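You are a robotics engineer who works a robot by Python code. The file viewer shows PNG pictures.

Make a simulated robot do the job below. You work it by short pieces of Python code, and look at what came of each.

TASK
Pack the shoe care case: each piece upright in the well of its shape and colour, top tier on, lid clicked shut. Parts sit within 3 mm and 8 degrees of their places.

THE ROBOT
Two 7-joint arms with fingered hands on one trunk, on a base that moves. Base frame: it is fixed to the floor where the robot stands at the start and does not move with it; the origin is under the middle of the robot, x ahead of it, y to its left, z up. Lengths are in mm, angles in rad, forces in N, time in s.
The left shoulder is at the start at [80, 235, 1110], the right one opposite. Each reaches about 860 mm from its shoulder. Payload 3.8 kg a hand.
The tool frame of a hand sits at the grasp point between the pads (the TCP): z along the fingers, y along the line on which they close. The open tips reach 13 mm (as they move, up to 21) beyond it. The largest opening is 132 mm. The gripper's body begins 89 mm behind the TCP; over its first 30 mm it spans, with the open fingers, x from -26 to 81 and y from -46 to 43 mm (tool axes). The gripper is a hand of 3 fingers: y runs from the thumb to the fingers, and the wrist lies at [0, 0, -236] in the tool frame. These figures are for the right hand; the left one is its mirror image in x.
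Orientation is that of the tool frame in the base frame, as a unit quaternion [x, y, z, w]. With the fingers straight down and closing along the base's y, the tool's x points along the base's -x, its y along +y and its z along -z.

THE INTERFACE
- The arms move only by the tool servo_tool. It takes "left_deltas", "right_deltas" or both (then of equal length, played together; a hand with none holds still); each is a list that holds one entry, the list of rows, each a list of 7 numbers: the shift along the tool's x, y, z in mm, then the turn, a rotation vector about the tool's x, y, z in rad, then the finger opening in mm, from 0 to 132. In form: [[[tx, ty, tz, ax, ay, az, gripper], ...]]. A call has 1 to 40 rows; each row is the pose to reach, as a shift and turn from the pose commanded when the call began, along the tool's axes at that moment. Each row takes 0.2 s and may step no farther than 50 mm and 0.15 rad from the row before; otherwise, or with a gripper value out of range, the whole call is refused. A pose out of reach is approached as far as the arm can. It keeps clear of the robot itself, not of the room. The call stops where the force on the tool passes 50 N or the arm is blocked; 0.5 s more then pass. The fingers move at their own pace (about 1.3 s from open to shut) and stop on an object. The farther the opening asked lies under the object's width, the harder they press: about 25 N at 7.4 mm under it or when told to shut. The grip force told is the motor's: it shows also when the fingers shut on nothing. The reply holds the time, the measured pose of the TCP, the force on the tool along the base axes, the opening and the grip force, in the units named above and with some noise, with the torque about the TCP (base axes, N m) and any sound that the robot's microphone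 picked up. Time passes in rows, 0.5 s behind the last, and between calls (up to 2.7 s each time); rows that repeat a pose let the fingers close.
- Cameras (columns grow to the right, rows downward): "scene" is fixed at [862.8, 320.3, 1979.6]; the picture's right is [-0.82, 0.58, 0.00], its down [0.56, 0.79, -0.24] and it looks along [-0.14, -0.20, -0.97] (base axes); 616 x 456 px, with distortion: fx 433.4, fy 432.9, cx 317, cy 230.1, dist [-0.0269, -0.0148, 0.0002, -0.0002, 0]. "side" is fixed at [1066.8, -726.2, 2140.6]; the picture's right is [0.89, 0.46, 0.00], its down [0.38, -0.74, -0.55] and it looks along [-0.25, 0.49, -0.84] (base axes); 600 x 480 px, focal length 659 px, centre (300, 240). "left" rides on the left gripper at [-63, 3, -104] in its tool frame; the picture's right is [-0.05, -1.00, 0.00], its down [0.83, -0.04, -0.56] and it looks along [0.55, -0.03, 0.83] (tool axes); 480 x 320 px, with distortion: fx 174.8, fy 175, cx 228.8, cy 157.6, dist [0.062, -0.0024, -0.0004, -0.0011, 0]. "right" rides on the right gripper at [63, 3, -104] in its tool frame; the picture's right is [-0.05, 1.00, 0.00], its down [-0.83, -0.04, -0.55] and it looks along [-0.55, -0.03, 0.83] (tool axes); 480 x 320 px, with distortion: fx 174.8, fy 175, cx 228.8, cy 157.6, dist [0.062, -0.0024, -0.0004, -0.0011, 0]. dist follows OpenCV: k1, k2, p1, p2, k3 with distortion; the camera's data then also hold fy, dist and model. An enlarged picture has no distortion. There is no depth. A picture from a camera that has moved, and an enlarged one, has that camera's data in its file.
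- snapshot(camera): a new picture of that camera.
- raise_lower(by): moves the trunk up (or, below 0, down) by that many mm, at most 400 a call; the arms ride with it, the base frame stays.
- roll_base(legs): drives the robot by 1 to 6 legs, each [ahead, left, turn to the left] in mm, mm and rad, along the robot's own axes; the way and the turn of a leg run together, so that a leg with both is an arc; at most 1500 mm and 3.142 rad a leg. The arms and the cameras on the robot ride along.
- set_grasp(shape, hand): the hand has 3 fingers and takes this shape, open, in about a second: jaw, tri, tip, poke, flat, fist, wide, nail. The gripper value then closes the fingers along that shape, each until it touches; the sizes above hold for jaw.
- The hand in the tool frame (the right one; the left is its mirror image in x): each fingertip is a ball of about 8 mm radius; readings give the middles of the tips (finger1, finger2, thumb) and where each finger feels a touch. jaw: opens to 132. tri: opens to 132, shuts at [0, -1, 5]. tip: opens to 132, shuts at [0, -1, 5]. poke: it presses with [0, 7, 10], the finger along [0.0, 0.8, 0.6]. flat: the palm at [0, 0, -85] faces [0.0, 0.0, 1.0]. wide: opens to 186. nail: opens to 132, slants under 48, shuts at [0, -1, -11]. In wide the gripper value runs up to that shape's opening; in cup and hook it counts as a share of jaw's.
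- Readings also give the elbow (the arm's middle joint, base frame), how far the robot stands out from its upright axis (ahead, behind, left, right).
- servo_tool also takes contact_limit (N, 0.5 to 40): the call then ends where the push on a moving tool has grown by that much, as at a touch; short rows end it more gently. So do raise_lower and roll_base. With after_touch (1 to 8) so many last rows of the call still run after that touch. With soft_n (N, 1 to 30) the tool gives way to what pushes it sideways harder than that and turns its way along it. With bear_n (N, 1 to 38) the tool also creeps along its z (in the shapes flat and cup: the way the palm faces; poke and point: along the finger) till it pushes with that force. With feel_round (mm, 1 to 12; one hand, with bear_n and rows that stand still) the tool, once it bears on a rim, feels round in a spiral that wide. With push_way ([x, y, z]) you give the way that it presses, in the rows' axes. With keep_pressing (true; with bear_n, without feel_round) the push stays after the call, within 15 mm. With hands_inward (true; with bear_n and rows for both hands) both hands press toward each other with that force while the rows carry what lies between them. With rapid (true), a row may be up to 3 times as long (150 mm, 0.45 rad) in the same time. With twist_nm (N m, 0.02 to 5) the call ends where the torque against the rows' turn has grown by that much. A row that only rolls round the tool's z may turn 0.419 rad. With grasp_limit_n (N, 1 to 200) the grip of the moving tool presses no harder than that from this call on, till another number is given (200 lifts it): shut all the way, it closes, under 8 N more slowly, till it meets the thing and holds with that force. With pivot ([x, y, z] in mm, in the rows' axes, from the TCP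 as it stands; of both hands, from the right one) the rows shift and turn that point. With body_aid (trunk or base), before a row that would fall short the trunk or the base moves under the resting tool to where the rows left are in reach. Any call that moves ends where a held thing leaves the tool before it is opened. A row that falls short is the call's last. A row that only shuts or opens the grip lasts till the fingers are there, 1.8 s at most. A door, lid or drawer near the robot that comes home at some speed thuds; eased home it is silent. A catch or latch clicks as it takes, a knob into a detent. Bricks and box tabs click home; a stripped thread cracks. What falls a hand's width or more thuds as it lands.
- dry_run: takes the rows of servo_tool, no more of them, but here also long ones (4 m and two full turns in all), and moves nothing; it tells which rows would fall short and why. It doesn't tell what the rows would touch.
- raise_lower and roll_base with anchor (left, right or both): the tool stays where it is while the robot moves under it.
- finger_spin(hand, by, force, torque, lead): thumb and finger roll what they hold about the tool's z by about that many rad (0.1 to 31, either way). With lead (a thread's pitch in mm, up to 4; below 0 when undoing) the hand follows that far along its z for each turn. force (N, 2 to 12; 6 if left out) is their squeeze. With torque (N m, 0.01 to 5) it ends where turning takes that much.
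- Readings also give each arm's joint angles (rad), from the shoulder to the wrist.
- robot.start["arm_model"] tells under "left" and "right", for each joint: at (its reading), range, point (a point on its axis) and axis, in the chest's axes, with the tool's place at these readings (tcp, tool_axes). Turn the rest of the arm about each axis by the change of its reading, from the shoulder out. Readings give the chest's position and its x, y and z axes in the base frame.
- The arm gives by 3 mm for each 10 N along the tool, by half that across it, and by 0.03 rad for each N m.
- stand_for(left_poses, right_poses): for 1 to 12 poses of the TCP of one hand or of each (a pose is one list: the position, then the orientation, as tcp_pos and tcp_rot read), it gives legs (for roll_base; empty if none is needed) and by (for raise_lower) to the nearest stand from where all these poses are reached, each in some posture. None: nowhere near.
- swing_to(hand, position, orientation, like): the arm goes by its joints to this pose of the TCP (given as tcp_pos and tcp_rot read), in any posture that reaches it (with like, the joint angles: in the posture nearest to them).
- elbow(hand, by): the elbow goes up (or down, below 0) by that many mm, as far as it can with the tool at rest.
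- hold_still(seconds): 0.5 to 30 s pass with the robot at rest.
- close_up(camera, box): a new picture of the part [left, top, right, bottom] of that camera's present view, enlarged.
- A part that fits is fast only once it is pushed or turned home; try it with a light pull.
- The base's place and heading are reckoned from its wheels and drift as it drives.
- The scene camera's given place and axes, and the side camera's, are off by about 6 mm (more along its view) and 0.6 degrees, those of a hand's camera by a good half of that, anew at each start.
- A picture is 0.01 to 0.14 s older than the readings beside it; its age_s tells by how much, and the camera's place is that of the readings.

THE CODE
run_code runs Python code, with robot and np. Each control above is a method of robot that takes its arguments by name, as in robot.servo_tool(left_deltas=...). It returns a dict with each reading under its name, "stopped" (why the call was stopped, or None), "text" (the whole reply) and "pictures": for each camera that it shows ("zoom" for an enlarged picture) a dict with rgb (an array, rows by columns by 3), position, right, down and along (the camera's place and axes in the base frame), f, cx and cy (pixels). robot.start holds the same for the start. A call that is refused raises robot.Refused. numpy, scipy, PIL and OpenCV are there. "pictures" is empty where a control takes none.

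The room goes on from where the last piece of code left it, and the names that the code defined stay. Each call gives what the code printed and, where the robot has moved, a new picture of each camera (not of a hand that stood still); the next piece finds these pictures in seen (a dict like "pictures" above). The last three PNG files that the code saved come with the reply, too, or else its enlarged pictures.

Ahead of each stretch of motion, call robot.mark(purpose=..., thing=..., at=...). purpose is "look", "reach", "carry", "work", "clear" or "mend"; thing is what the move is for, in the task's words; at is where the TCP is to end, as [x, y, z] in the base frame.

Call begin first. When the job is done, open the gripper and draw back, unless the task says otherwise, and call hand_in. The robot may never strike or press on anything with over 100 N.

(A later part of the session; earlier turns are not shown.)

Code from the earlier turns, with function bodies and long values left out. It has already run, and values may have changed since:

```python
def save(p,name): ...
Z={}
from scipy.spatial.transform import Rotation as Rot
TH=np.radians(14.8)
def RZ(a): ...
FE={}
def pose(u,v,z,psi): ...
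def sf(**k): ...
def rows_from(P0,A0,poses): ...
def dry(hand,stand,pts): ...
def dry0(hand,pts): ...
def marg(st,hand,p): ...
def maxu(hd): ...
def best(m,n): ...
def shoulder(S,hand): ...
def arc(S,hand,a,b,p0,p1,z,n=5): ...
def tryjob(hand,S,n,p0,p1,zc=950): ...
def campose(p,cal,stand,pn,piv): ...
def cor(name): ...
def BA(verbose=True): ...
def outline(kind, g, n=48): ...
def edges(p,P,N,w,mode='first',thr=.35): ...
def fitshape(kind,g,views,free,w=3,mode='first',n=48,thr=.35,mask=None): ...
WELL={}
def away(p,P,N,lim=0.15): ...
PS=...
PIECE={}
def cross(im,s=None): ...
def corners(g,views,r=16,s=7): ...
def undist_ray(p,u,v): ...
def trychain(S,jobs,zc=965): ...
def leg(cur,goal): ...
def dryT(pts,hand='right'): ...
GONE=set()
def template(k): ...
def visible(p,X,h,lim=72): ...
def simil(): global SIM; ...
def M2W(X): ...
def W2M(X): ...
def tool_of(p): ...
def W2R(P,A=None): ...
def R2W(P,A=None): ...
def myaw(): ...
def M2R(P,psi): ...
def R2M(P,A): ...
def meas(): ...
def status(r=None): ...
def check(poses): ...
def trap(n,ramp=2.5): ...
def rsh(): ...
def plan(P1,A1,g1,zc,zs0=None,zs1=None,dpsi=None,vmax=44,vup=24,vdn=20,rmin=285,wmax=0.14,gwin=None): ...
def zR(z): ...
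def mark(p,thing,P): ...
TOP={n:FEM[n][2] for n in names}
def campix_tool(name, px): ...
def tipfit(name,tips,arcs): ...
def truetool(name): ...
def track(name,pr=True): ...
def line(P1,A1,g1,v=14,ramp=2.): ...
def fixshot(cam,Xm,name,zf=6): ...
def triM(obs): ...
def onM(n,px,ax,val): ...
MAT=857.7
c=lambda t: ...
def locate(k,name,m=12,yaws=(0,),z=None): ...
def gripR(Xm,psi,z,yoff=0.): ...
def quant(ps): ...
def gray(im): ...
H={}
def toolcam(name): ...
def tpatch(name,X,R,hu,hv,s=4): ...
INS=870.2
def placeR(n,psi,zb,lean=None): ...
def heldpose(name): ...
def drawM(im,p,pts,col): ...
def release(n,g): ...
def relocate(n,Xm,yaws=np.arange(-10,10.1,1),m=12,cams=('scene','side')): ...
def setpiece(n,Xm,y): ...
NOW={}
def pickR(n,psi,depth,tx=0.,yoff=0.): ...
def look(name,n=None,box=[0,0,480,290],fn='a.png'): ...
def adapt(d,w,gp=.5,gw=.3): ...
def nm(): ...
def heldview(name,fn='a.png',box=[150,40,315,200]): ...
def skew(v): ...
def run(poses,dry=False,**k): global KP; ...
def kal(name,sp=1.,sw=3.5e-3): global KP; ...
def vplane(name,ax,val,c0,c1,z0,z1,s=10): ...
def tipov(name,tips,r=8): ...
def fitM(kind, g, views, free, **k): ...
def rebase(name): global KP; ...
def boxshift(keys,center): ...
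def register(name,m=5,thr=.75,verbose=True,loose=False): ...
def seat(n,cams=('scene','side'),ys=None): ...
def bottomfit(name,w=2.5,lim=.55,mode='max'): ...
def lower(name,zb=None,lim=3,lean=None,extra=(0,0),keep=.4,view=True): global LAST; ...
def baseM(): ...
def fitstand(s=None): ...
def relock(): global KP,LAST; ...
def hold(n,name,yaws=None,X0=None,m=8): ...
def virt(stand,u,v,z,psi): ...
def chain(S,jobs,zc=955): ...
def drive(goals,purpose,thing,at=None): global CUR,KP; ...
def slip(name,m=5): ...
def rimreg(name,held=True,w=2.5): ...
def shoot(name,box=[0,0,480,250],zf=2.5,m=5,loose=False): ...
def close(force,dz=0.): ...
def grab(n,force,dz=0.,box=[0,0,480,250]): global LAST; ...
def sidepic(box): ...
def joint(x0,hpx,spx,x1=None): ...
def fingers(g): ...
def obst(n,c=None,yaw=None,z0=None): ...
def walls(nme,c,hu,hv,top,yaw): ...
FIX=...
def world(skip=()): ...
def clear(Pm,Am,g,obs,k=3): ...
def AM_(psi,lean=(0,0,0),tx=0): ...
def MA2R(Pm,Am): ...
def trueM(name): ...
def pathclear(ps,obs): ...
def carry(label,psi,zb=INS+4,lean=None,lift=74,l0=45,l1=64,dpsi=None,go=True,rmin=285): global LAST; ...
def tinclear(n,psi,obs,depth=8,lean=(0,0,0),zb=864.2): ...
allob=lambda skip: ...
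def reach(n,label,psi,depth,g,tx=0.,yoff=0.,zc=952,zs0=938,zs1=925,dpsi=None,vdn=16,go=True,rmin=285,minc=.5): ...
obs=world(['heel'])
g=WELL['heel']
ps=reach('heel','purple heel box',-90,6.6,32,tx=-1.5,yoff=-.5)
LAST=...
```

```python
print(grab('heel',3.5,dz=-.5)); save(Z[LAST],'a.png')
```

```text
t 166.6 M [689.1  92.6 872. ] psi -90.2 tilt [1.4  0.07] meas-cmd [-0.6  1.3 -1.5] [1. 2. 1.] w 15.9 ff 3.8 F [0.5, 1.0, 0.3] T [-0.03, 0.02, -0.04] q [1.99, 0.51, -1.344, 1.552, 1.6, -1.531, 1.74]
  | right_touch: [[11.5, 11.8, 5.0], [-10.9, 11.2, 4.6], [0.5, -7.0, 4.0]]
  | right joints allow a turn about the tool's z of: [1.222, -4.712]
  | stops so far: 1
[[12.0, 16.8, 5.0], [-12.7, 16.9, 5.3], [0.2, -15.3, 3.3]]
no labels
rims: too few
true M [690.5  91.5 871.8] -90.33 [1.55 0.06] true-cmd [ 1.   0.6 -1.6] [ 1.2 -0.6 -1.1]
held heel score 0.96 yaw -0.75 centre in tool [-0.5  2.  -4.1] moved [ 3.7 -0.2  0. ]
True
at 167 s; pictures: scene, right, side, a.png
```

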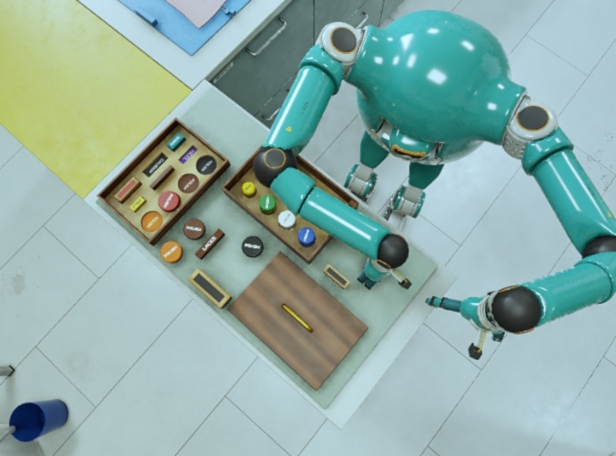

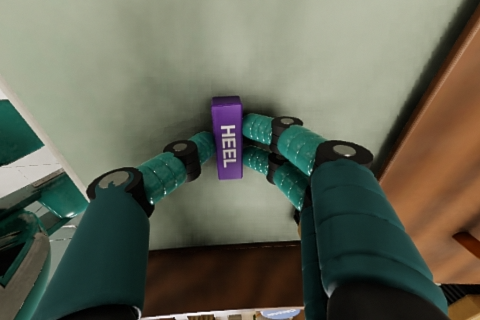

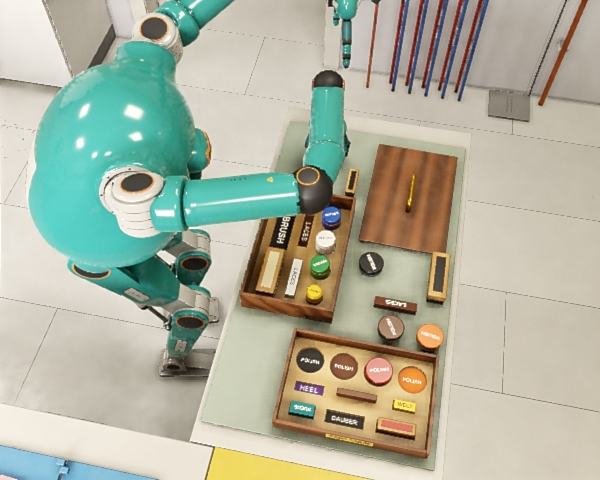

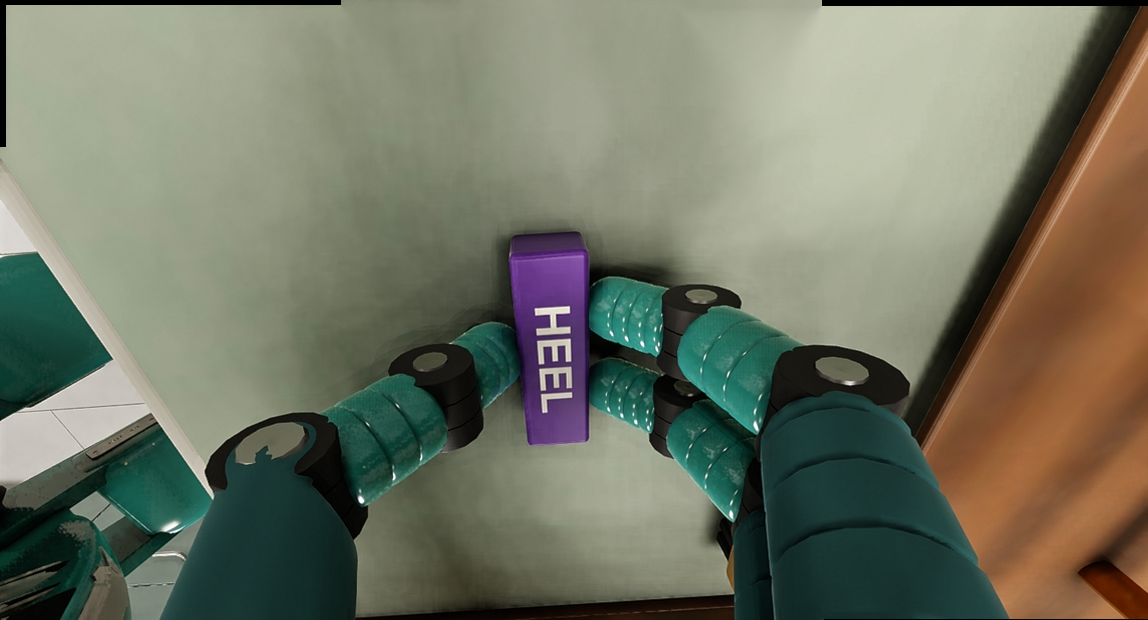

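```python
def reheld(z):
    cam=np.array([63,3,-104.]);d=(H['c']-cam);s=d*(z-H['c'][2])/d[2];H['c']=H['c']+s;H['lab']=H['lab']+s;H['t']=tpatch(LAST,H['lab'],H['Rt'],*FE[H['n']]['h']) if False else H['t'];print(H['c'].round(1))
reheld(-2.8)
ps=carry('purple heel box',0,zb=INS+4,lift=76,l1=60)
```

```text
[-1.3  2.  -2.8]
24 every row is in reach [(5.4, 'mat', 'thnail', 0), (6.1, 'tier insert', 'thnail', 23), (8.6, 'suede', 'th', 22), (21.2, 'case left', 'thnail', 7)]
t 171.7 M [ 766.3 -507.5  890.5] psi 0.7 tilt [0.16 1.37] meas-cmd [ 0.8 -1.   0.9] [-2. -5. -4.] w 14.3 ff 3.7 F [-0.1, 0.6, -0.7] T [0.0, 0.02, -0.01] q [1.391, 2.042, -1.248, 1.792, 1.918, -1.272, -1.223]
  | right_touch: [[12.2, 10.1, 4.6], [-11.0, 10.1, 5.3], [0.4, -7.4, 4.8]]
  | right joints allow a turn about the tool's z of: [4.189, -1.745]
  | stops so far: 1
R58 labels 7 / 7 rms 0.75 pn [-0.5 -0.4  0.4  0.3 -0.3  1.9]
rims 85 med 0.08 pn [-0.5 -0.4  0.3  0.  -0.7  2.4]
true M [ 765.8 -506.4  890.6] 0.77 [0.16 1.36] true-cmd [ 0.1 -0.   1. ] [-2.2 -5.  -2.3]
slip score 0.97 yaw 0.0 shift in tool [ 0.   -0.25 -0.01]
underside minus well [ 0.12 -0.33] z 875.2 yaw -0.13 lean [-0.25  0.19]
at 172 s; pictures: scene, right, side, a.png
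```

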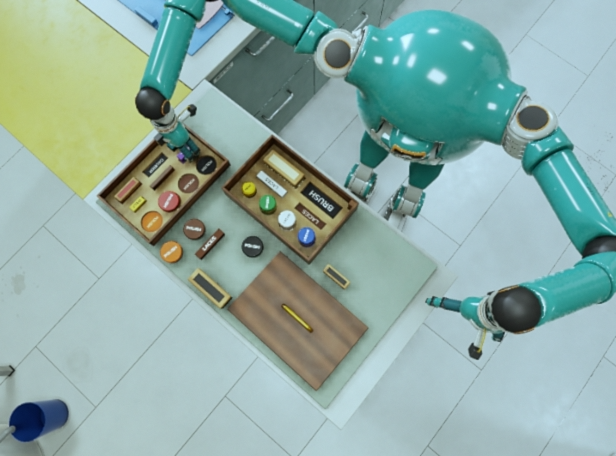

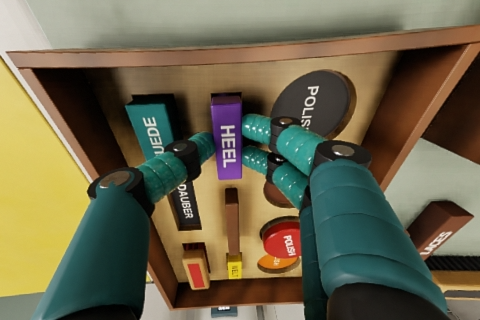

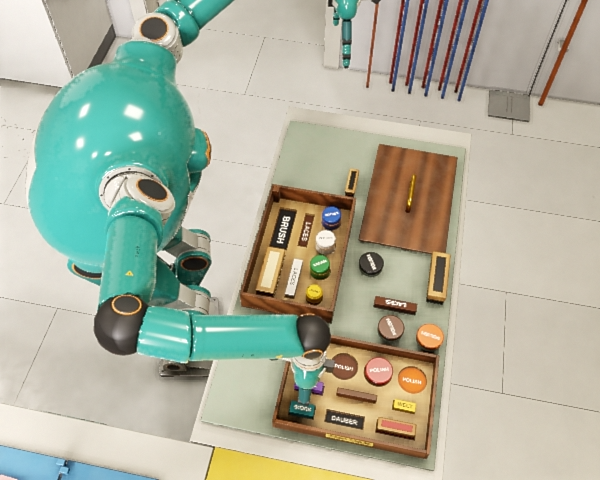

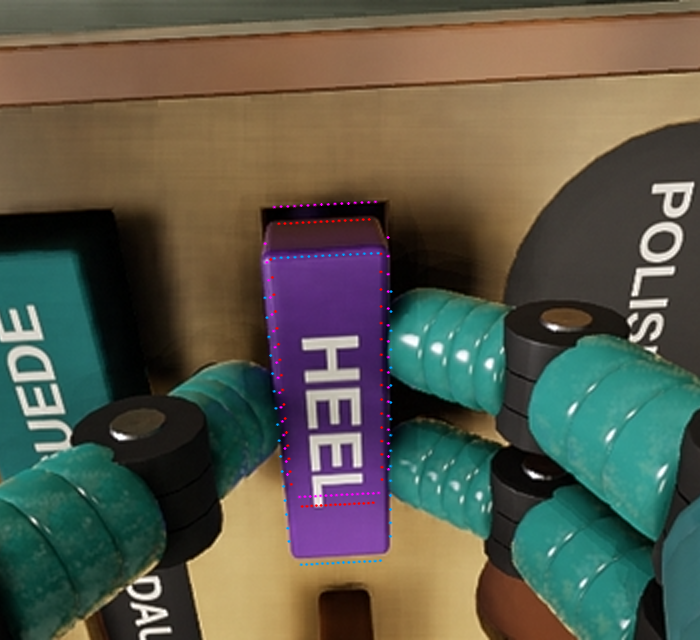

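```python
def refit(name,free=[0,1,3],w=2.5,apply=True,mode='max'):
    n=H['n'];p=toolcam(name);R=RZ(TH)@H['Rp'].T
    p.update(position=R@(p['position']-H['c']),right=R@p['right'],down=R@p['down'],along=R@p['along'])
    g,e,k=fitshape('r',[0,0,-.5,0,*(PIECE[n][4:]*SIM[0])],[p],free,w=w,mode=mode,n=160)
    s=H['Rp']@[g[0],g[1],g[2]+.5];print('refit',np.round(g,2),'resid',round(e,2),k,'shift in tool',s.round(2))
    if apply: H['c']=H['c']+s;H['Rp']=H['Rp']@RZ(g[3])
refit(LAST,apply=False);refit(LAST,[0,1,2,3],apply=False);refit(LAST,[0,1,3,4,5],apply=False)
```

```text
refit [-5.000e-02  1.020e+00 -5.000e-01  1.000e-02  8.770e+00  2.771e+01] resid 0.1 160 shift in tool [ 1.02 -0.04  0.  ]
refit [-9.000e-02  6.400e-01 -1.070e+00  1.000e-02  8.770e+00  2.771e+01] resid 0.1 160 shift in tool [ 0.64 -0.09  0.57]
refit [-3.000e-02  9.800e-01 -5.000e-01  1.000e-02  8.820e+00  2.753e+01] resid 0.06 160 shift in tool [ 0.98 -0.02  0.  ]
at 172 s; pictures: none, as the robot has not moved
```

```python
refit(LAST);r=lower(LAST,866.4,3,keep=.6)
```

```text
refit [-5.000e-02  1.020e+00 -5.000e-01  1.000e-02  8.770e+00  2.771e+01] resid 0.1 160 shift in tool [ 1.02 -0.04  0.  ]
underside minus well [-0.9  -0.39] z 875.2 yaw 0.2 lean [-0.25  0.19]
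move [ 0.8  0.6 -8.4] [ 0.  0. -0.]
t 173.4 M [ 767.2 -506.1  882.6] psi 0.7 tilt [0.15 1.25] meas-cmd [0.6 0.1 0.2] [-4. -5. -4.] w 14.3 ff 4.2 F [-0.5, -0.9, 0.8] T [-0.02, -0.01, 0.02] q [1.381, 2.035, -1.255, 1.796, 1.911, -1.253, -1.216]
STOPPED stopped in row 5 (right hand): the force on the tool changed by as much as was asked; the commanded pose now lies on the row's line, as far along as the tool got
  | right_touch: [[11.9, 10.3, 5.3], [-11.0, 9.7, 5.1], [0.4, -9.1, 6.1]]
  | right joints allow a turn about the tool's z of: [4.189, -1.745]
  | stops so far: 1
  | stopped in row 5 (right hand): the force on the tool changed by as much as was asked; the commanded pose now lies on the row's line, as far along as the tool got
R59 labels 3 / 3 rms 0.53 pn [-1.5  0.7  0.   0.3 -0.1  0. ]
rims 50 med 0.01 pn [-1.5  0.7  0.   0.2 -0.2 -0.1]
true M [ 766.  -505.   883.2] 0.76 [0.12 1.3 ] true-cmd [-0.8  0.8  0.8] [-3.2 -4.3 -2.4]
slip score 0.97 yaw 0.0 shift in tool [0. 0. 0.]
underside minus well [-0.66  0.95] z 867.8 yaw 0.19 lean [-0.21  0.25]
at 173 s; pictures: scene, right, side, a.png
```

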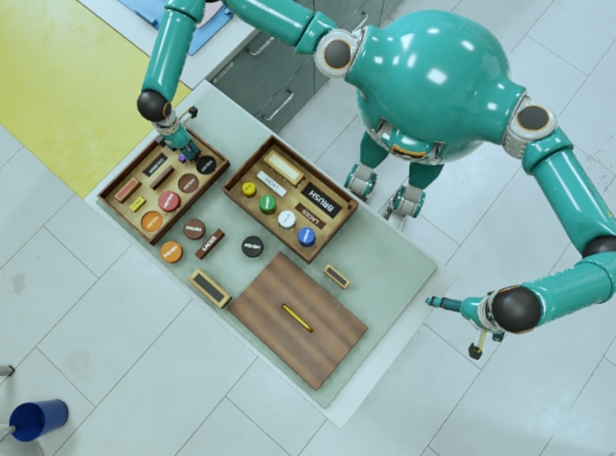

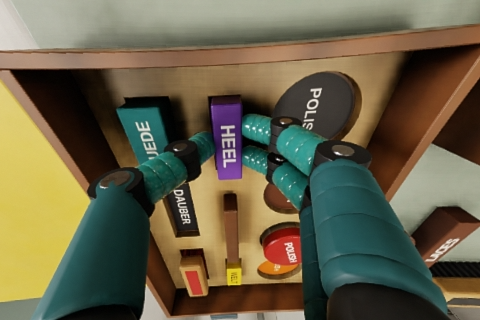

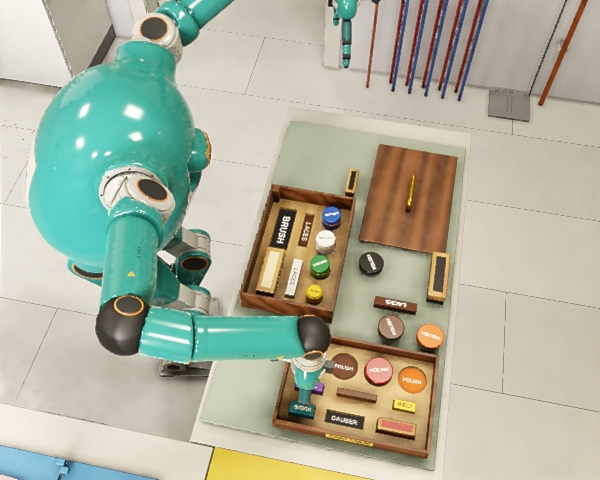

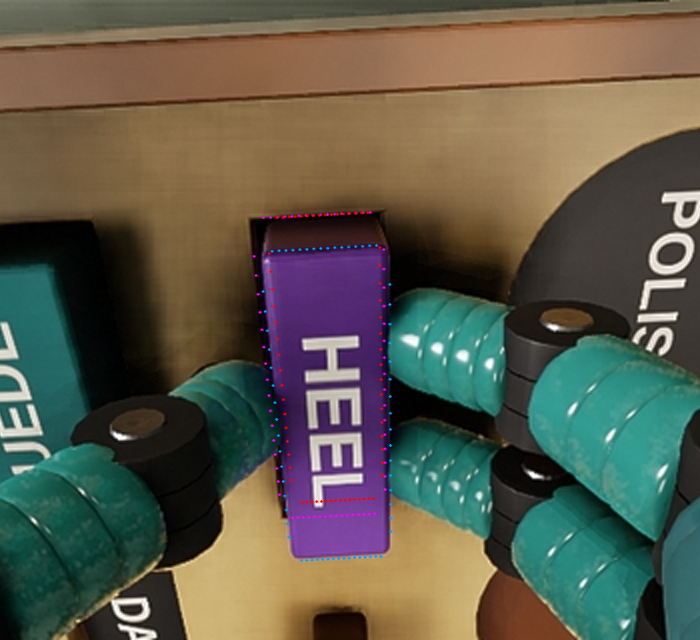

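```python
kal(LAST);release('purple heel box',23);GONE.add('w_heel')
LAST=nm();shoot(LAST,box=[0,0,480,230],zf=2.5);track(LAST);save(Z[LAST],'a.png');kal(LAST)
print(PS['dauber'],TOP['dauber_k'])
for psi in (-90,90): ps=reach('dauber_k','black dauber',psi,7.6,40,tx=-1.,yoff=0,go=False)
```

```text
t 174.3 M [ 767.3 -506.   882.7] psi 0.7 tilt [0.15 1.25] meas-cmd [ 0.9 -0.1 -0.2] [-3. -4. -3.] w 21.2 ff 0.0 F [1.2, -0.2, 0.3] T [-0.02, 0.01, 0.0] q [1.381, 2.035, -1.255, 1.796, 1.911, -1.253, -1.218]
  | right_mean force: [0.03, 0.23, 0.65]
  | right_touch: [-, -, [1.8, -21.5, 14.9]]
  | right joints allow a turn about the tool's z of: [4.189, -1.745]
  | stops so far: 1
R60 labels 3 / 3 rms 0.58 pn [-1.5  0.7  0.   0.3 -0.1  0. ]
rims 51 med 0.01 pn [-1.5  0.7  0.   0.4 -0.3 -0. ]
true M [ 766.1 -504.9  883.3] 0.77 [0.14 1.32] true-cmd [-0.5  0.7  0.4] [-2.1 -3.7 -1.8]
('r', 37, 12) 883.3299523826317
22 every row is in reach [(2.6, 'tier insert', 'thnail', 0), (4.7, 'suede', 'th', 0), (8.7, 'dauber_k', 'f1', 20), (23.4, 'case left', 'thnail', 14)]
22 every row is in reach [(2.6, 'tier insert', 'thnail', 0), (4.7, 'suede', 'th', 0), (8.7, 'dauber_k', 'f1', 20), (23.4, 'case far', 'thnail', 8)]
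at 174 s; pictures: scene, right, side, a.png
```

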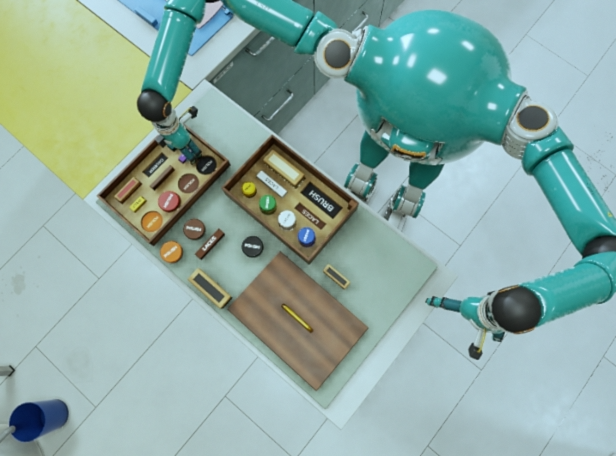

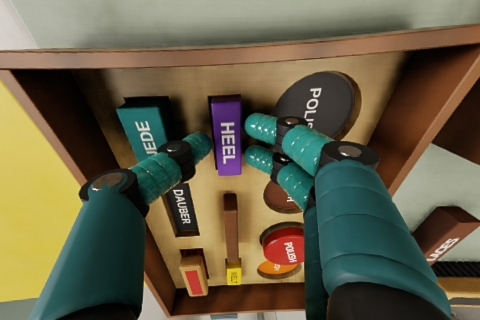

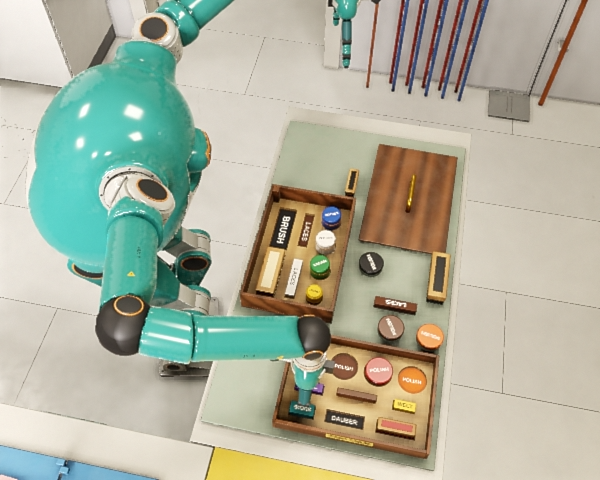

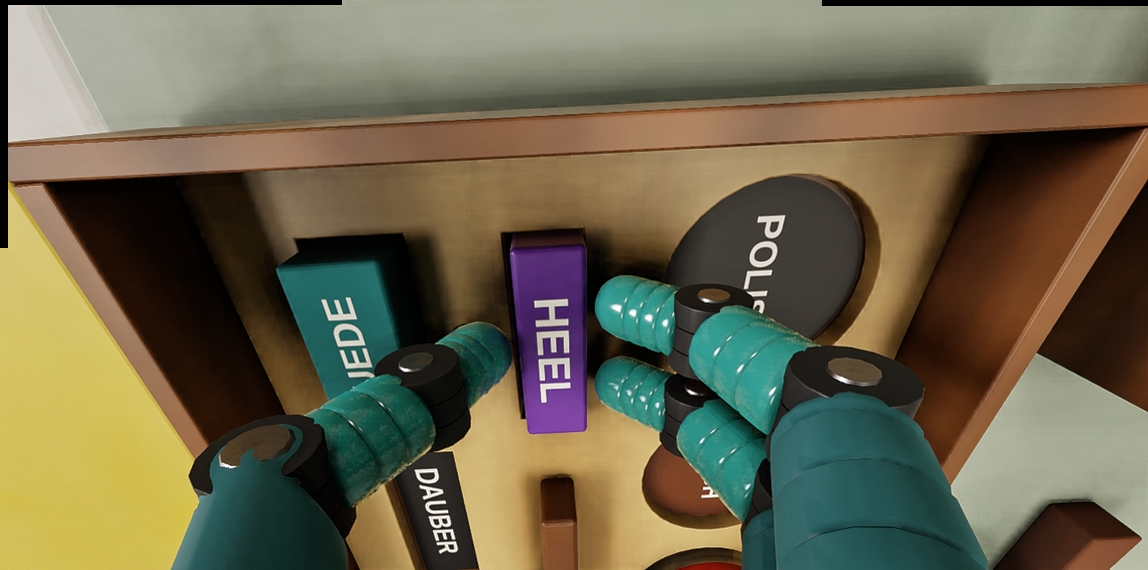

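```python
def boxclear(n,psi,depth,lean,zb,gs,tx=0,yo=0,k=3):
    A=AM_(psi,lean,tx);Rl=Rot.from_rotvec(np.radians(lean)).as_matrix();g=WELL[n]
    Pm=np.array([g[0],g[1],zb])+Rl@[0,0,TOP[n]-MAT-depth]-A@[0,yo,4.6]
    return [clear(Pm,A,gg,world([n]),k) for gg in gs]
for psi in (0,-180):
  for l in (-9,-7,-5,-3):
    print(psi,l,boxclear('dauber_k',psi,7.6,(l,0,0),865.2,[27]))
print('r',boxclear('dauber_r',0,7.6,(-7,0,0),865.2,[27]))
ps=reach('dauber_k','black dauber',-90,7.6,40,tx=-1.,yoff=0)
if ps is None:
    LAST=nm();look(LAST);kal(LAST);seat('heel')
    g0=PIECE['dauber_k'].copy();g,e,k=fitM('r',g0,[LAST],[0,1,3],w=3.5,mode='max',n=120);P,A=truetool(LAST);print(g.round(2),e,(A.T@(M2W(g[:3])-P)).round(1))
```

```text
0 -9 [[(-7.9, 'handle', 'f1'), (0.8, 'tier insert', 'f1nail'), (4.1, 'tier right', 'th')]]
0 -7 [[(-6.1, 'handle', 'f1'), (1.8, 'tier insert', 'f1nail'), (2.6, 'tier right', 'th')]]
0 -5 [[(-4.3, 'handle', 'f1'), (1.1, 'tier right', 'th'), (2.7, 'tier insert', 'f1nail')]]
0 -3 [[(-2.4, 'handle', 'f1'), (-0.5, 'tier right', 'th'), (3.6, 'tier insert', 'f1nail')]]
-180 -9 [[(-4.3, 'handle', 'th'), (0.7, 'tier insert', 'thnail'), (1.5, 'tier right', 'f1')]]
-180 -7 [[(-2.6, 'handle', 'th'), (-0.1, 'tier right', 'f1'), (1.7, 'tier insert', 'thnail')]]
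-180 -5 [[(-1.6, 'tier right', 'f1'), (-0.8, 'handle', 'th'), (2.6, 'tier insert', 'thnail')]]
-180 -3 [[(-3.3, 'tier right', 'f1'), (0.9, 'handle', 'th'), (3.5, 'tier insert', 'thnail')]]
r [[(1.7, 'tier insert', 'f1nail'), (2.6, 'tier right', 'th'), (2.8, 'welt', 'f1')]]
22 every row is in reach [(2.6, 'tier insert', 'thnail', 0), (4.7, 'suede', 'th', 0), (8.7, 'dauber_k', 'f1', 20), (23.4, 'case left', 'thnail', 14)]
t 179.0 M [764.8  26.7 880.7] psi -89.8 tilt [0.75 0.15] meas-cmd [ 0.8 -0.1  0.5] [2. 5. 2.] w 38.5 ff 0.0 F [0.2, -0.6, 0.3] T [-0.03, 0.01, -0.02] q [1.881, 0.679, -1.223, 1.522, 1.555, -1.618, 1.51]
  | right joints allow a turn about the tool's z of: [1.396, -4.363]
  | stops so far: 1
no labels
rims: too few
true M [764.2  26.8 879.8] -89.7 [0.93 0.21] true-cmd [ 0.2 -0.1 -0.3] [3.2 2.1 3.7]
heel yaw 90.0 top minus seated [0.1 1.2 0. ] [0.0, 0.0]
[763.78  26.45 883.34   0.     6.52  29.51] 0.09284508040442196 [-0.4 -0.4 -3.5]
at 179 s; pictures: scene, right, side, a.png
```

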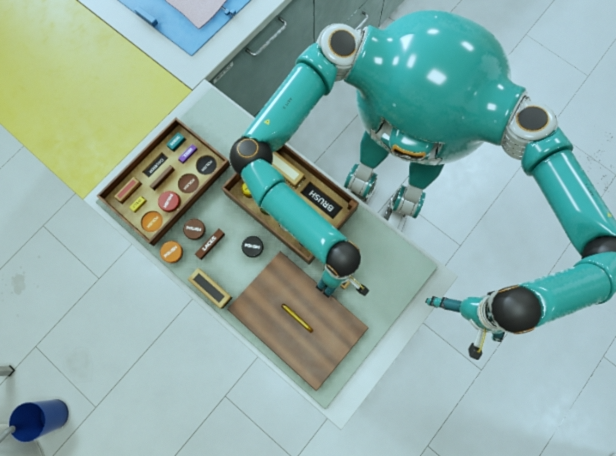

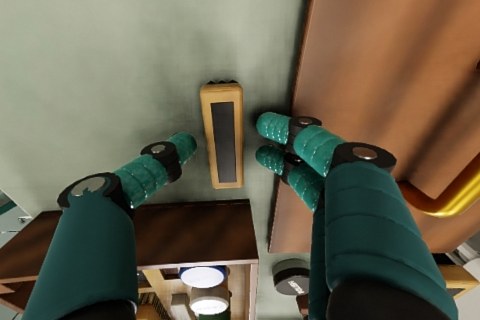

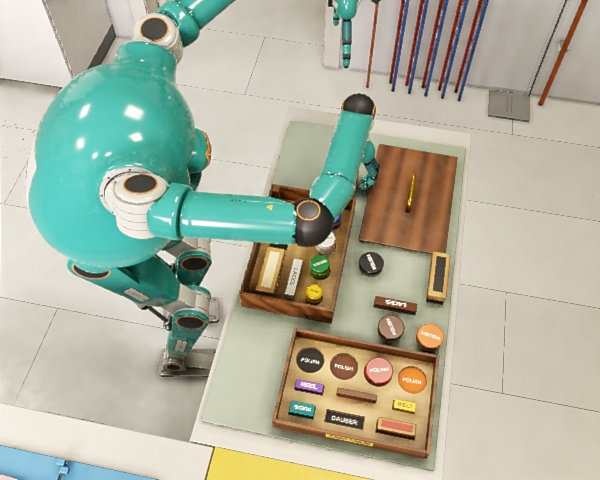

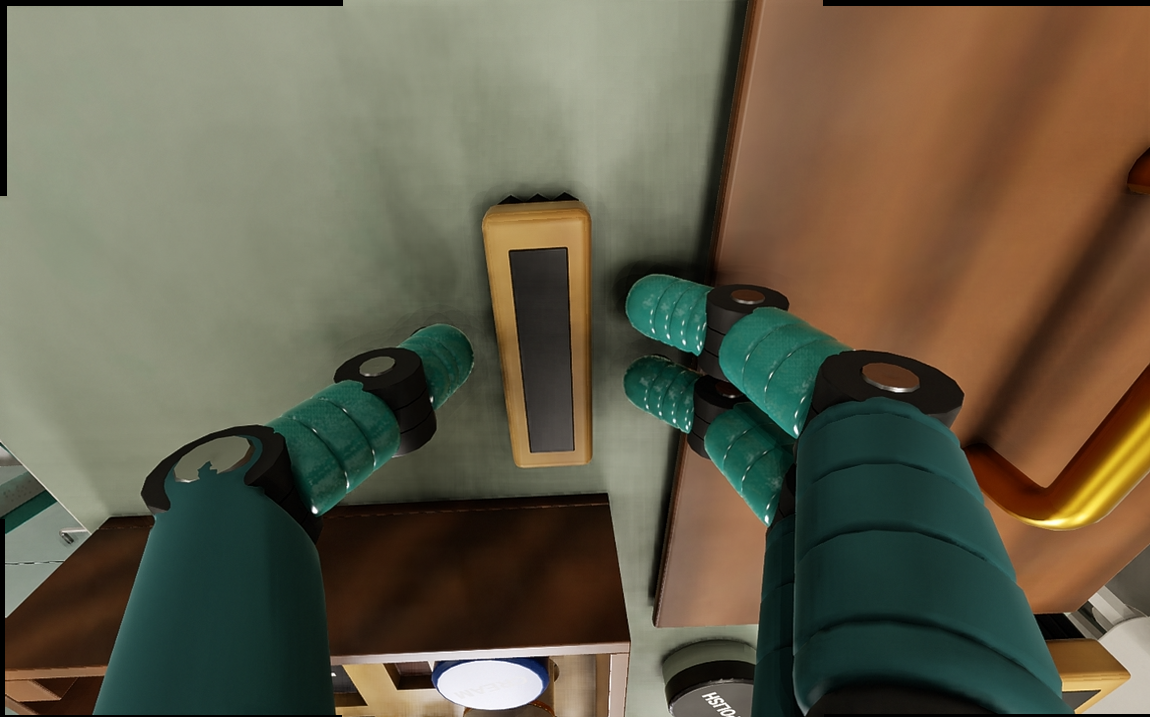

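```python
print([o for o in FIX if o[0] in('handle','tier right')])
for zb in (866.5,868):
 for psi in (0,-180):
  for l in (-6,-5,-4,-3,-2,-1):
    print(zb,psi,l,[[(c[0],c[1][:7]) for c in r] for r in boxclear('dauber_k',psi,7.4,(l,0,0),zb,[20,26],k=2)])
```

```text
[('tier right', 'r', array([ 862.58799897, -590.999224  ,  878.6       ]), array([150. ,   3. ,  20.9]), 0.004), ('handle', 'r', array([ 862. , -503.8,  884. ]), array([40.,  6., 14.]), 0.004)]
866.5 0 -6 [[(-2.1, 'handle'), (4.1, 'tier in')], [(-3.8, 'handle'), (2.8, 'tier ri')]]
866.5 0 -5 [[(-1.2, 'handle'), (4.3, 'tier ri')], [(-3.0, 'handle'), (2.1, 'tier ri')]]
866.5 0 -4 [[(-0.3, 'handle'), (3.5, 'tier ri')], [(-2.1, 'handle'), (1.3, 'tier ri')]]
866.5 0 -3 [[(0.5, 'handle'), (2.7, 'tier ri')], [(-1.3, 'handle'), (0.5, 'tier ri')]]
866.5 0 -2 [[(1.4, 'handle'), (1.9, 'tier ri')], [(-0.4, 'handle'), (-0.3, 'tier ri')]]
866.5 0 -1 [[(1.1, 'tier ri'), (2.3, 'handle')], [(-1.0, 'tier ri'), (0.5, 'handle')]]
866.5 -180 -6 [[(1.5, 'handle'), (2.2, 'tier ri')], [(-0.5, 'handle'), (0.2, 'tier ri')]]
866.5 -180 -5 [[(1.4, 'tier ri'), (2.4, 'handle')], [(-0.6, 'tier ri'), (0.3, 'handle')]]
866.5 -180 -4 [[(0.5, 'tier ri'), (3.2, 'handle')], [(-1.4, 'tier ri'), (1.2, 'handle')]]
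866.5 -180 -3 [[(-0.3, 'tier ri'), (4.1, 'handle')], [(-2.2, 'tier ri'), (2.0, 'handle')]]
866.5 -180 -2 [[(-1.1, 'tier ri'), (4.9, 'handle')], [(-3.0, 'tier ri'), (2.8, 'handle')]]
866.5 -180 -1 [[(-1.9, 'tier ri'), (5.8, 'handle')], [(-3.7, 'tier ri'), (3.7, 'handle')]]
868 0 -6 [[(-1.1, 'handle'), (5.6, 'tier in')], [(-2.9, 'handle'), (3.4, 'tier ri')]]
868 0 -5 [[(-0.2, 'handle'), (4.9, 'tier ri')], [(-2.0, 'handle'), (2.6, 'tier ri')]]
868 0 -4 [[(0.7, 'handle'), (4.1, 'tier ri')], [(-1.1, 'handle'), (1.9, 'tier ri')]]
868 0 -3 [[(1.6, 'handle'), (3.4, 'tier ri')], [(-0.2, 'handle'), (1.2, 'tier ri')]]
868 0 -2 [[(2.4, 'handle'), (2.6, 'tier ri')], [(0.5, 'tier ri'), (0.6, 'handle')]]
868 0 -1 [[(1.9, 'tier ri'), (3.3, 'handle')], [(-0.3, 'tier ri'), (1.4, 'handle')]]
868 -180 -6 [[(2.4, 'handle'), (3.0, 'tier ri')], [(0.3, 'handle'), (1.0, 'tier ri')]]
868 -180 -5 [[(2.2, 'tier ri'), (3.3, 'handle')], [(0.3, 'tier ri'), (1.2, 'handle')]]
868 -180 -4 [[(1.4, 'tier ri'), (4.1, 'handle')], [(-0.5, 'tier ri'), (2.0, 'handle')]]
868 -180 -3 [[(0.6, 'tier ri'), (4.9, 'handle')], [(-1.3, 'tier ri'), (2.8, 'handle')]]
868 -180 -2 [[(-0.2, 'tier ri'), (5.7, 'handle')], [(-2.1, 'tier ri'), (3.6, 'handle')]]
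868 -180 -1 [[(-1.0, 'tier ri'), (6.5, 'handle')], [(-2.9, 'tier ri'), (4.4, 'handle')]]
at 179 s; pictures: none, as the robot has not moved
```

```python
print(grab('dauber_k',5,dz=0.)); save(Z[LAST],'a.png')
```

```text
t 180.4 M [765.1  26.5 880.9] psi -89.8 tilt [0.75 0.15] meas-cmd [ 1.2 -0.1  0.8] [1. 5. 2.] w 20.0 ff 4.8 F [-0.1, 0.0, -0.3] T [0.01, 0.01, -0.01] q [1.881, 0.681, -1.223, 1.522, 1.555, -1.618, 1.51]
  | right_mean force: [0.0, -0.17, 0.03]
  | right_touch: [[10.9, 13.1, 5.6], [-12.5, 12.9, 5.6], [-0.2, -10.8, 4.0]]
  | right joints allow a turn about the tool's z of: [1.396, -4.363]
  | stops so far: 1
[[12.0, 18.7, 4.7], [-12.5, 18.5, 6.0], [-0.3, -17.3, 4.4]]
no labels
rims: too few
true M [764.6  26.5 880. ] -89.73 [0.96 0.22] true-cmd [ 0.7 -0.2 -0.1] [3.3 1.3 2.9]
fit [766.   26.2 883.3] 0.01 free z [766.   26.2 883.4] 0.0
held dauber_k centre in tool [-0.4  1.5 -3.3] yaw 0.47
True
at 180 s; pictures: scene, right, side, a.png
```

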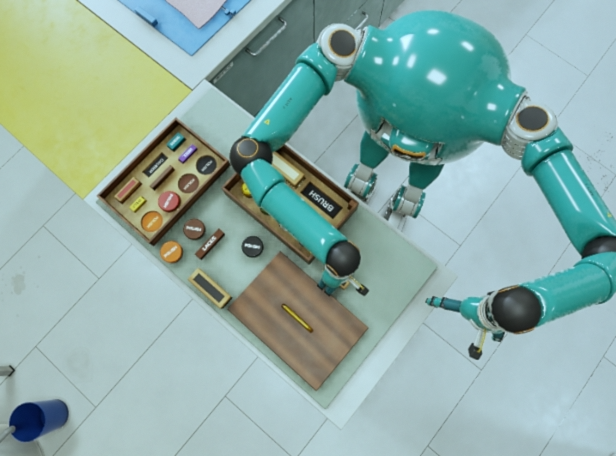

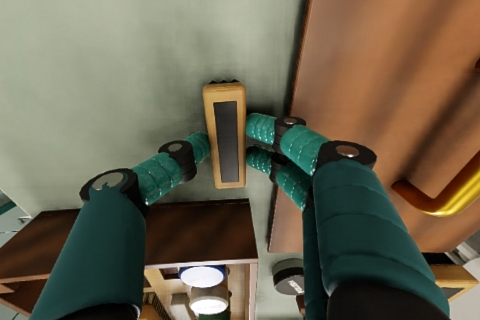

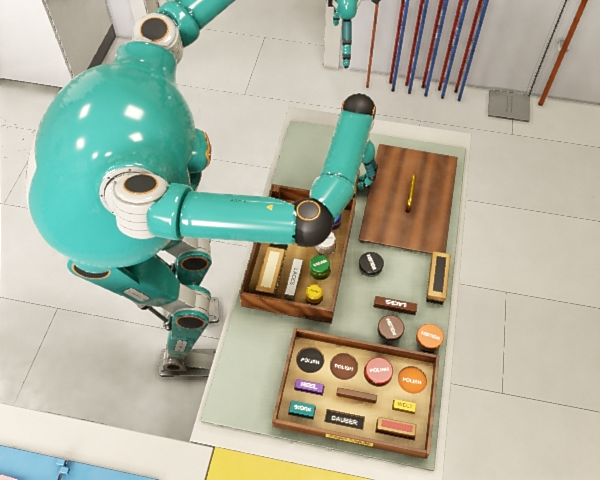

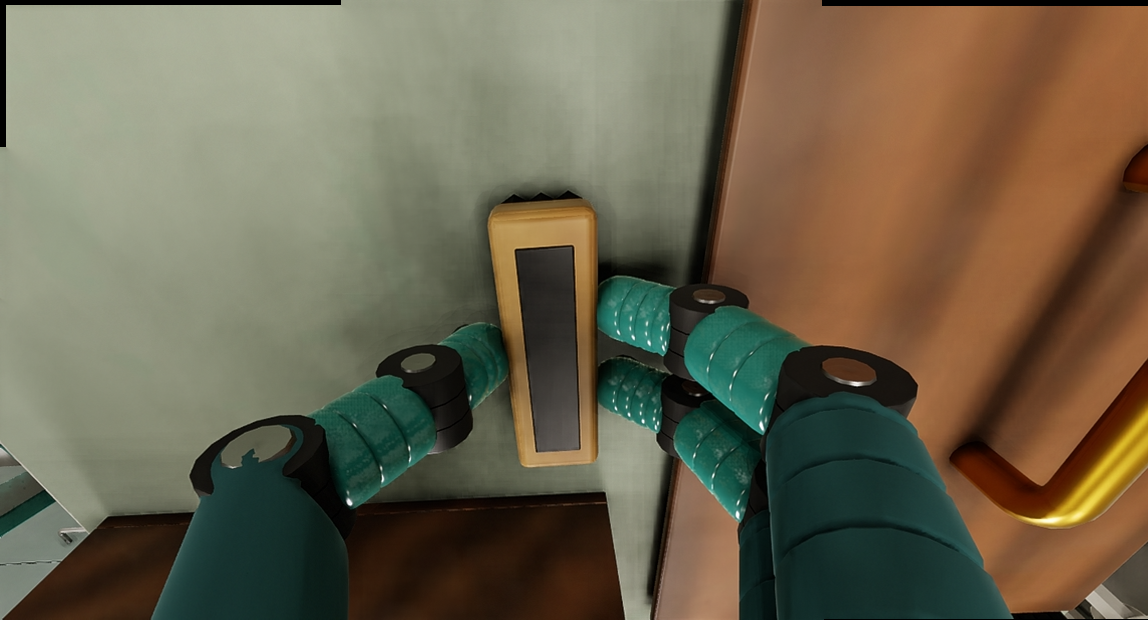

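```python
def heldclear(psi,zb,lean,gs,k=2,extra=(0,0)):
    P,A=placeR(H['n'],psi,zb,lean);Pw,Aw=R2W(P,A)
    return [[(c[0],c[1],c[2]) for c in clear(W2M(Pw)+[*extra,0],RZ(-myaw())@Aw,gg,world([H['n']]),k)] for gg in gs]
for l in (-3,-2,-1): print(l,heldclear(0,867.6,(l,0,0),[20,25.5]))
ps=carry('black dauber',0,zb=INS+4.5,lean=(-2.3,0,0),lift=78,l0=55,l1=60)
```

```text
-3 [[(1.4, 'tier right', 'th'), (2.6, 'handle', 'f1')], [(-0.7, 'tier right', 'th'), (1.0, 'handle', 'f1')]]
-2 [[(0.6, 'tier right', 'th'), (3.5, 'handle', 'f1')], [(-1.5, 'tier right', 'th'), (1.8, 'handle', 'f1')]]
-1 [[(-0.2, 'tier right', 'th'), (4.3, 'handle', 'f1')], [(-2.2, 'tier right', 'th'), (2.7, 'handle', 'f1')]]
24 every row is in reach [(4.2, 'tier right', 'th', 23), (12.2, 'mat', 'thnail', 0), (30.1, 'case left', 'thnail', 6), (30.3, 'case far', 'thnail', 9)]
t 185.5 M [ 849.4 -553.2  897.5] psi 0.1 tilt [-0.07 -1.49] meas-cmd [2.4 0.1 0.5] [-2. -3.  3.] w 20.0 ff 4.6 F [0.0, 0.2, -0.7] T [-0.01, 0.01, 0.05] q [1.281, 1.782, -1.019, 1.332, 1.798, -1.47, -1.388]
  | right_touch: [[10.4, 12.7, 5.4], [-12.3, 13.5, 4.6], [0.1, -11.0, 3.9]]
  | right joints allow a turn about the tool's z of: [4.363, -1.571]
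  | stops so far: 1
R63 labels 4 / 4 rms 0.67 pn [-0.8 -0.1  1.3  0.9 -0.1 -0.1]
rims 60 med 0.0 pn [-1.  -0.2  1.3  0.7 -0.6  0. ]
true M [ 847.5 -553.7  896.4] 0.23 [-0.09 -1.46] true-cmd [ 0.7 -0.9 -0.6] [-1.6 -2.5  4.3]
slip: resid 0.0 yaw 0.02 shift in tool [-0.07  0.08  0.  ]
underside minus well [ 0.55 -1.  ] z 874.1 yaw 0.26 lean [-0.12  2.42]
at 186 s; pictures: scene, right, side, a.png
```

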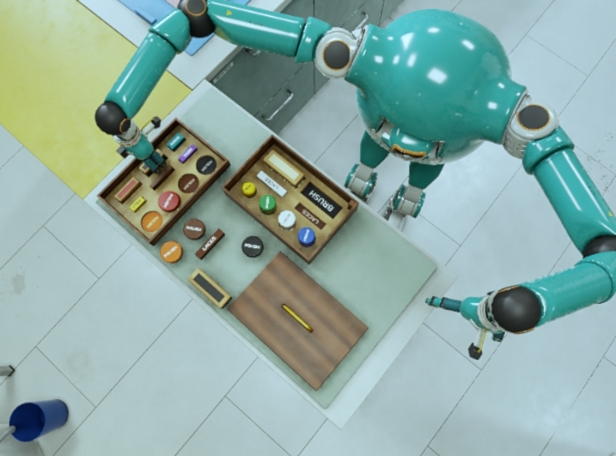

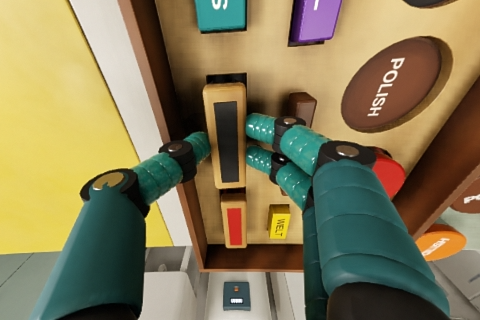

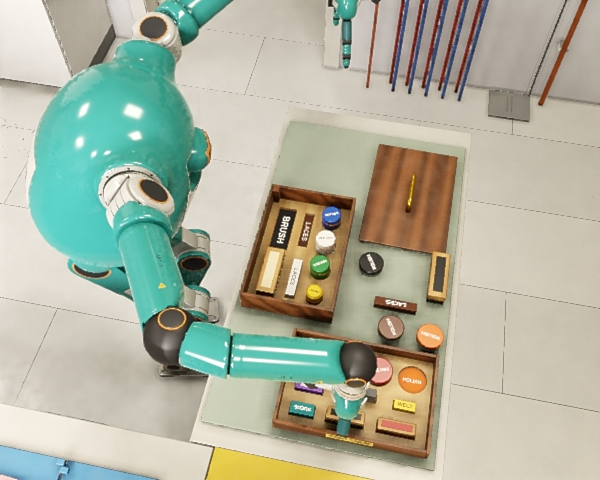

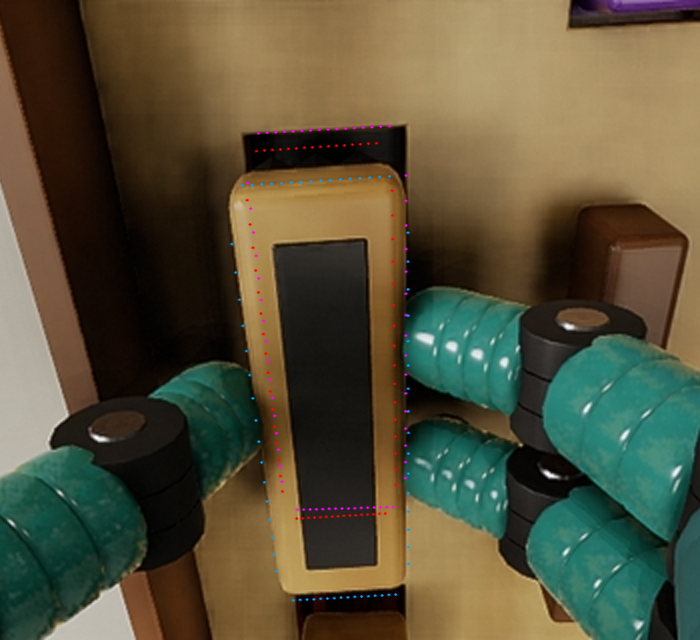

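```python
r=lower(LAST,867.2,2.5,lean=(-3.6,0,0),extra=(0,.1),keep=.6)
Pw,Aw=truetool(LAST);print([clear(W2M(Pw),RZ(-myaw())@Aw,gg,world([H['n']]),2) for gg in(20,25)])
```

```text
underside minus well [ 0.55 -1.  ] z 874.1 yaw 0.26 lean [-0.12  2.42]
move [-0.7  1.1 -7. ] [-20.  -3.  -5.]
t 186.6 M [ 848.2 -551.7  889.3] psi -0.2 tilt [-0.51 -2.24] meas-cmd [ 1.3  0.2 -0.6] [4. 4. 0.] w 20.0 ff 5.0 F [0.3, -0.1, -0.2] T [0.01, 0.06, -0.03] q [1.276, 1.773, -1.021, 1.344, 1.78, -1.466, -1.361]
  | right_touch: [[11.2, 13.7, 5.3], [-12.2, 12.3, 4.8], [0.2, -11.0, 3.6]]
  | right joints allow a turn about the tool's z of: [4.363, -1.571]
  | stops so far: 1
R64 labels 1 / 1 rms 0.38 pn [-1.9 -0.3 -0.4 -0.2  0.3  0.3]
rims 46 med 0.08 pn [-2.1 -0.7  0.  -0.1  0.2  0.1]
true M [ 847.  -551.3  890.3] -0.11 [-0.43 -2.4 ] true-cmd [0.1 0.3 0.4] [1.5 2.4 2.7]
slip: resid 0.01 yaw 0.02 shift in tool [-0.02 -0.   -0.  ]
underside minus well [-0.09  1.  ] z 867.9 yaw -0.06 lean [0.21 3.36]
[[(1.9, 'handle', 'f2'), (2.6, 'tier right', 'th')], [(0.3, 'handle', 'f2'), (0.8, 'tier right', 'th')]]
at 187 s; pictures: scene, right, side, a.png
```

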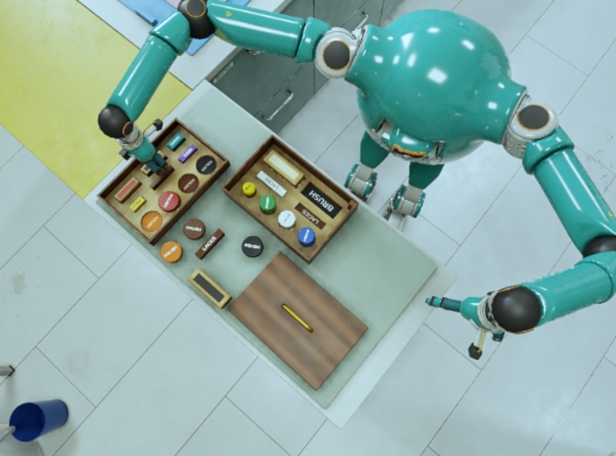

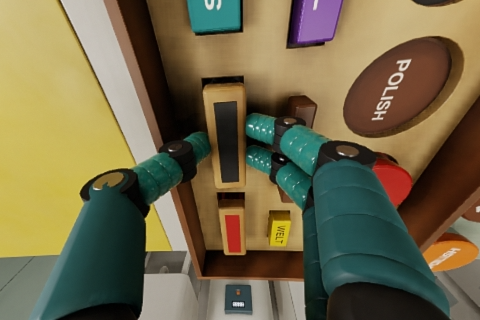

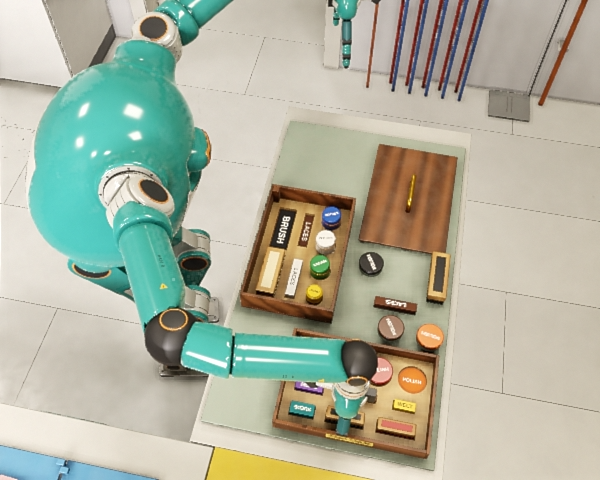

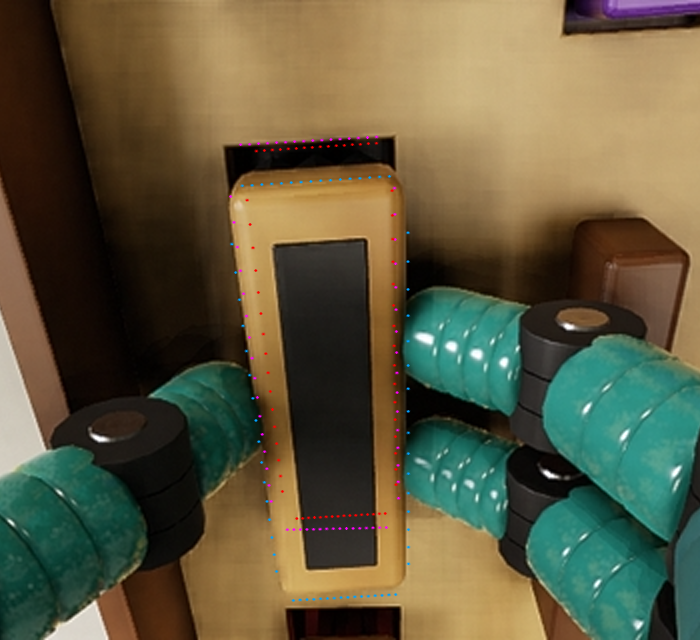

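```python
kal(LAST);release('black dauber',25);GONE.add('w_dauber_k')
LAST=nm();shoot(LAST,box=[0,0,480,230],zf=2.5);track(LAST);save(Z[LAST],'a.png');kal(LAST)
obs=allob(['polish_k','polish_b','polish_o'])
for psi in (-150,-145,-140,-135,-130,-125,-120,-60,-50,-45,-40,30,40,50):
    best=max([(min(tinclear('polish_k',psi,obs,7.8,(a,b,0),865.6))[0],a,b) for a in(-4,-2,0,2,4,6) for b in(-4,-2,0,2,4,6)])
    print(psi,best,tinclear('polish_k',psi,obs,7.8,(best[1],best[2],0),865.6))
```

```text
t 187.6 M [ 848.4 -551.7  889.2] psi -0.2 tilt [-0.51 -2.24] meas-cmd [ 1.5  0.1 -0.8] [4. 4. 0.] w 23.9 ff 0.1 F [0.2, 0.3, 0.3] T [0.0, 0.01, -0.01] q [1.276, 1.772, -1.021, 1.344, 1.78, -1.466, -1.363]
  | right_mean force: [-0.05, 0.1, -0.09]
  | right joints allow a turn about the tool's z of: [4.363, -1.571]
  | stops so far: 1
R65 labels 1 / 1 rms 0.39 pn [-1.8 -0.4 -0.4 -0.2  0.3  0.3]
rims 46 med 0.0 pn [-2.  -0.8 -0.1 -0.1  0.2  0.1]
true M [ 847.2 -551.4  890.1] -0.1 [-0.43 -2.4 ] true-cmd [0.3 0.2 0.2] [1.4 2.1 2.6]
-150 (-0.3, 2, 2) [(-0.2, 'tier insert', 'f1nail'), (-0.3, 'tier insert', 'f1nail')]
-145 (1.1, 2, -4) [(1.2, 'tier insert', 'f2nail'), (1.1, 'tier left', 'th')]
-140 (1.7, 0, 0) [(1.7, 'tier insert', 'f1nail'), (1.7, 'tier insert', 'f1nail')]
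-135 (1.1, -2, 2) [(1.1, 'tier insert', 'f1nail'), (1.1, 'tier insert', 'f1nail')]
-130 (0.0, -4, 4) [(0.2, 'tier insert', 'f1nail'), (0.0, 'tier near', 'th')]
-125 (-1.5, 2, 4) [(-1.2, 'tier insert', 'f1nail'), (-1.5, 'tier insert', 'f1nail')]
-120 (-2.4, -2, 6) [(-1.9, 'tier insert', 'f1nail'), (-2.4, 'tier near', 'th')]
-60 (-2.5, 0, 6) [(-2.2, 'tier insert', 'f2nail'), (-2.5, 'tier insert', 'f2nail')]
-50 (-0.4, 6, 4) [(0.6, 'tier insert', 'f2nail'), (-0.4, 'tier near', 'th')]
-45 (-0.8, 6, 2) [(-0.2, 'tier insert', 'thnail'), (-0.8, 'tier left', 'f1')]
-40 (-2.3, 6, 0) [(-1.4, 'tier insert', 'thnail'), (-2.3, 'tier left', 'f1')]
30 (-4.4, 6, 6) [(-3.8, 'tier insert', 'thnail'), (-4.4, 'tier left', 'f2')]
40 (-3.3, 4, 6) [(-2.9, 'tier insert', 'thnail'), (-3.3, 'tier insert', 'thnail')]
50 (-6.4, 6, 6) [(-4.6, 'tier near', 'f1'), (-6.4, 'tier near', 'f1')]
at 188 s; pictures: scene, right, side, a.png
```

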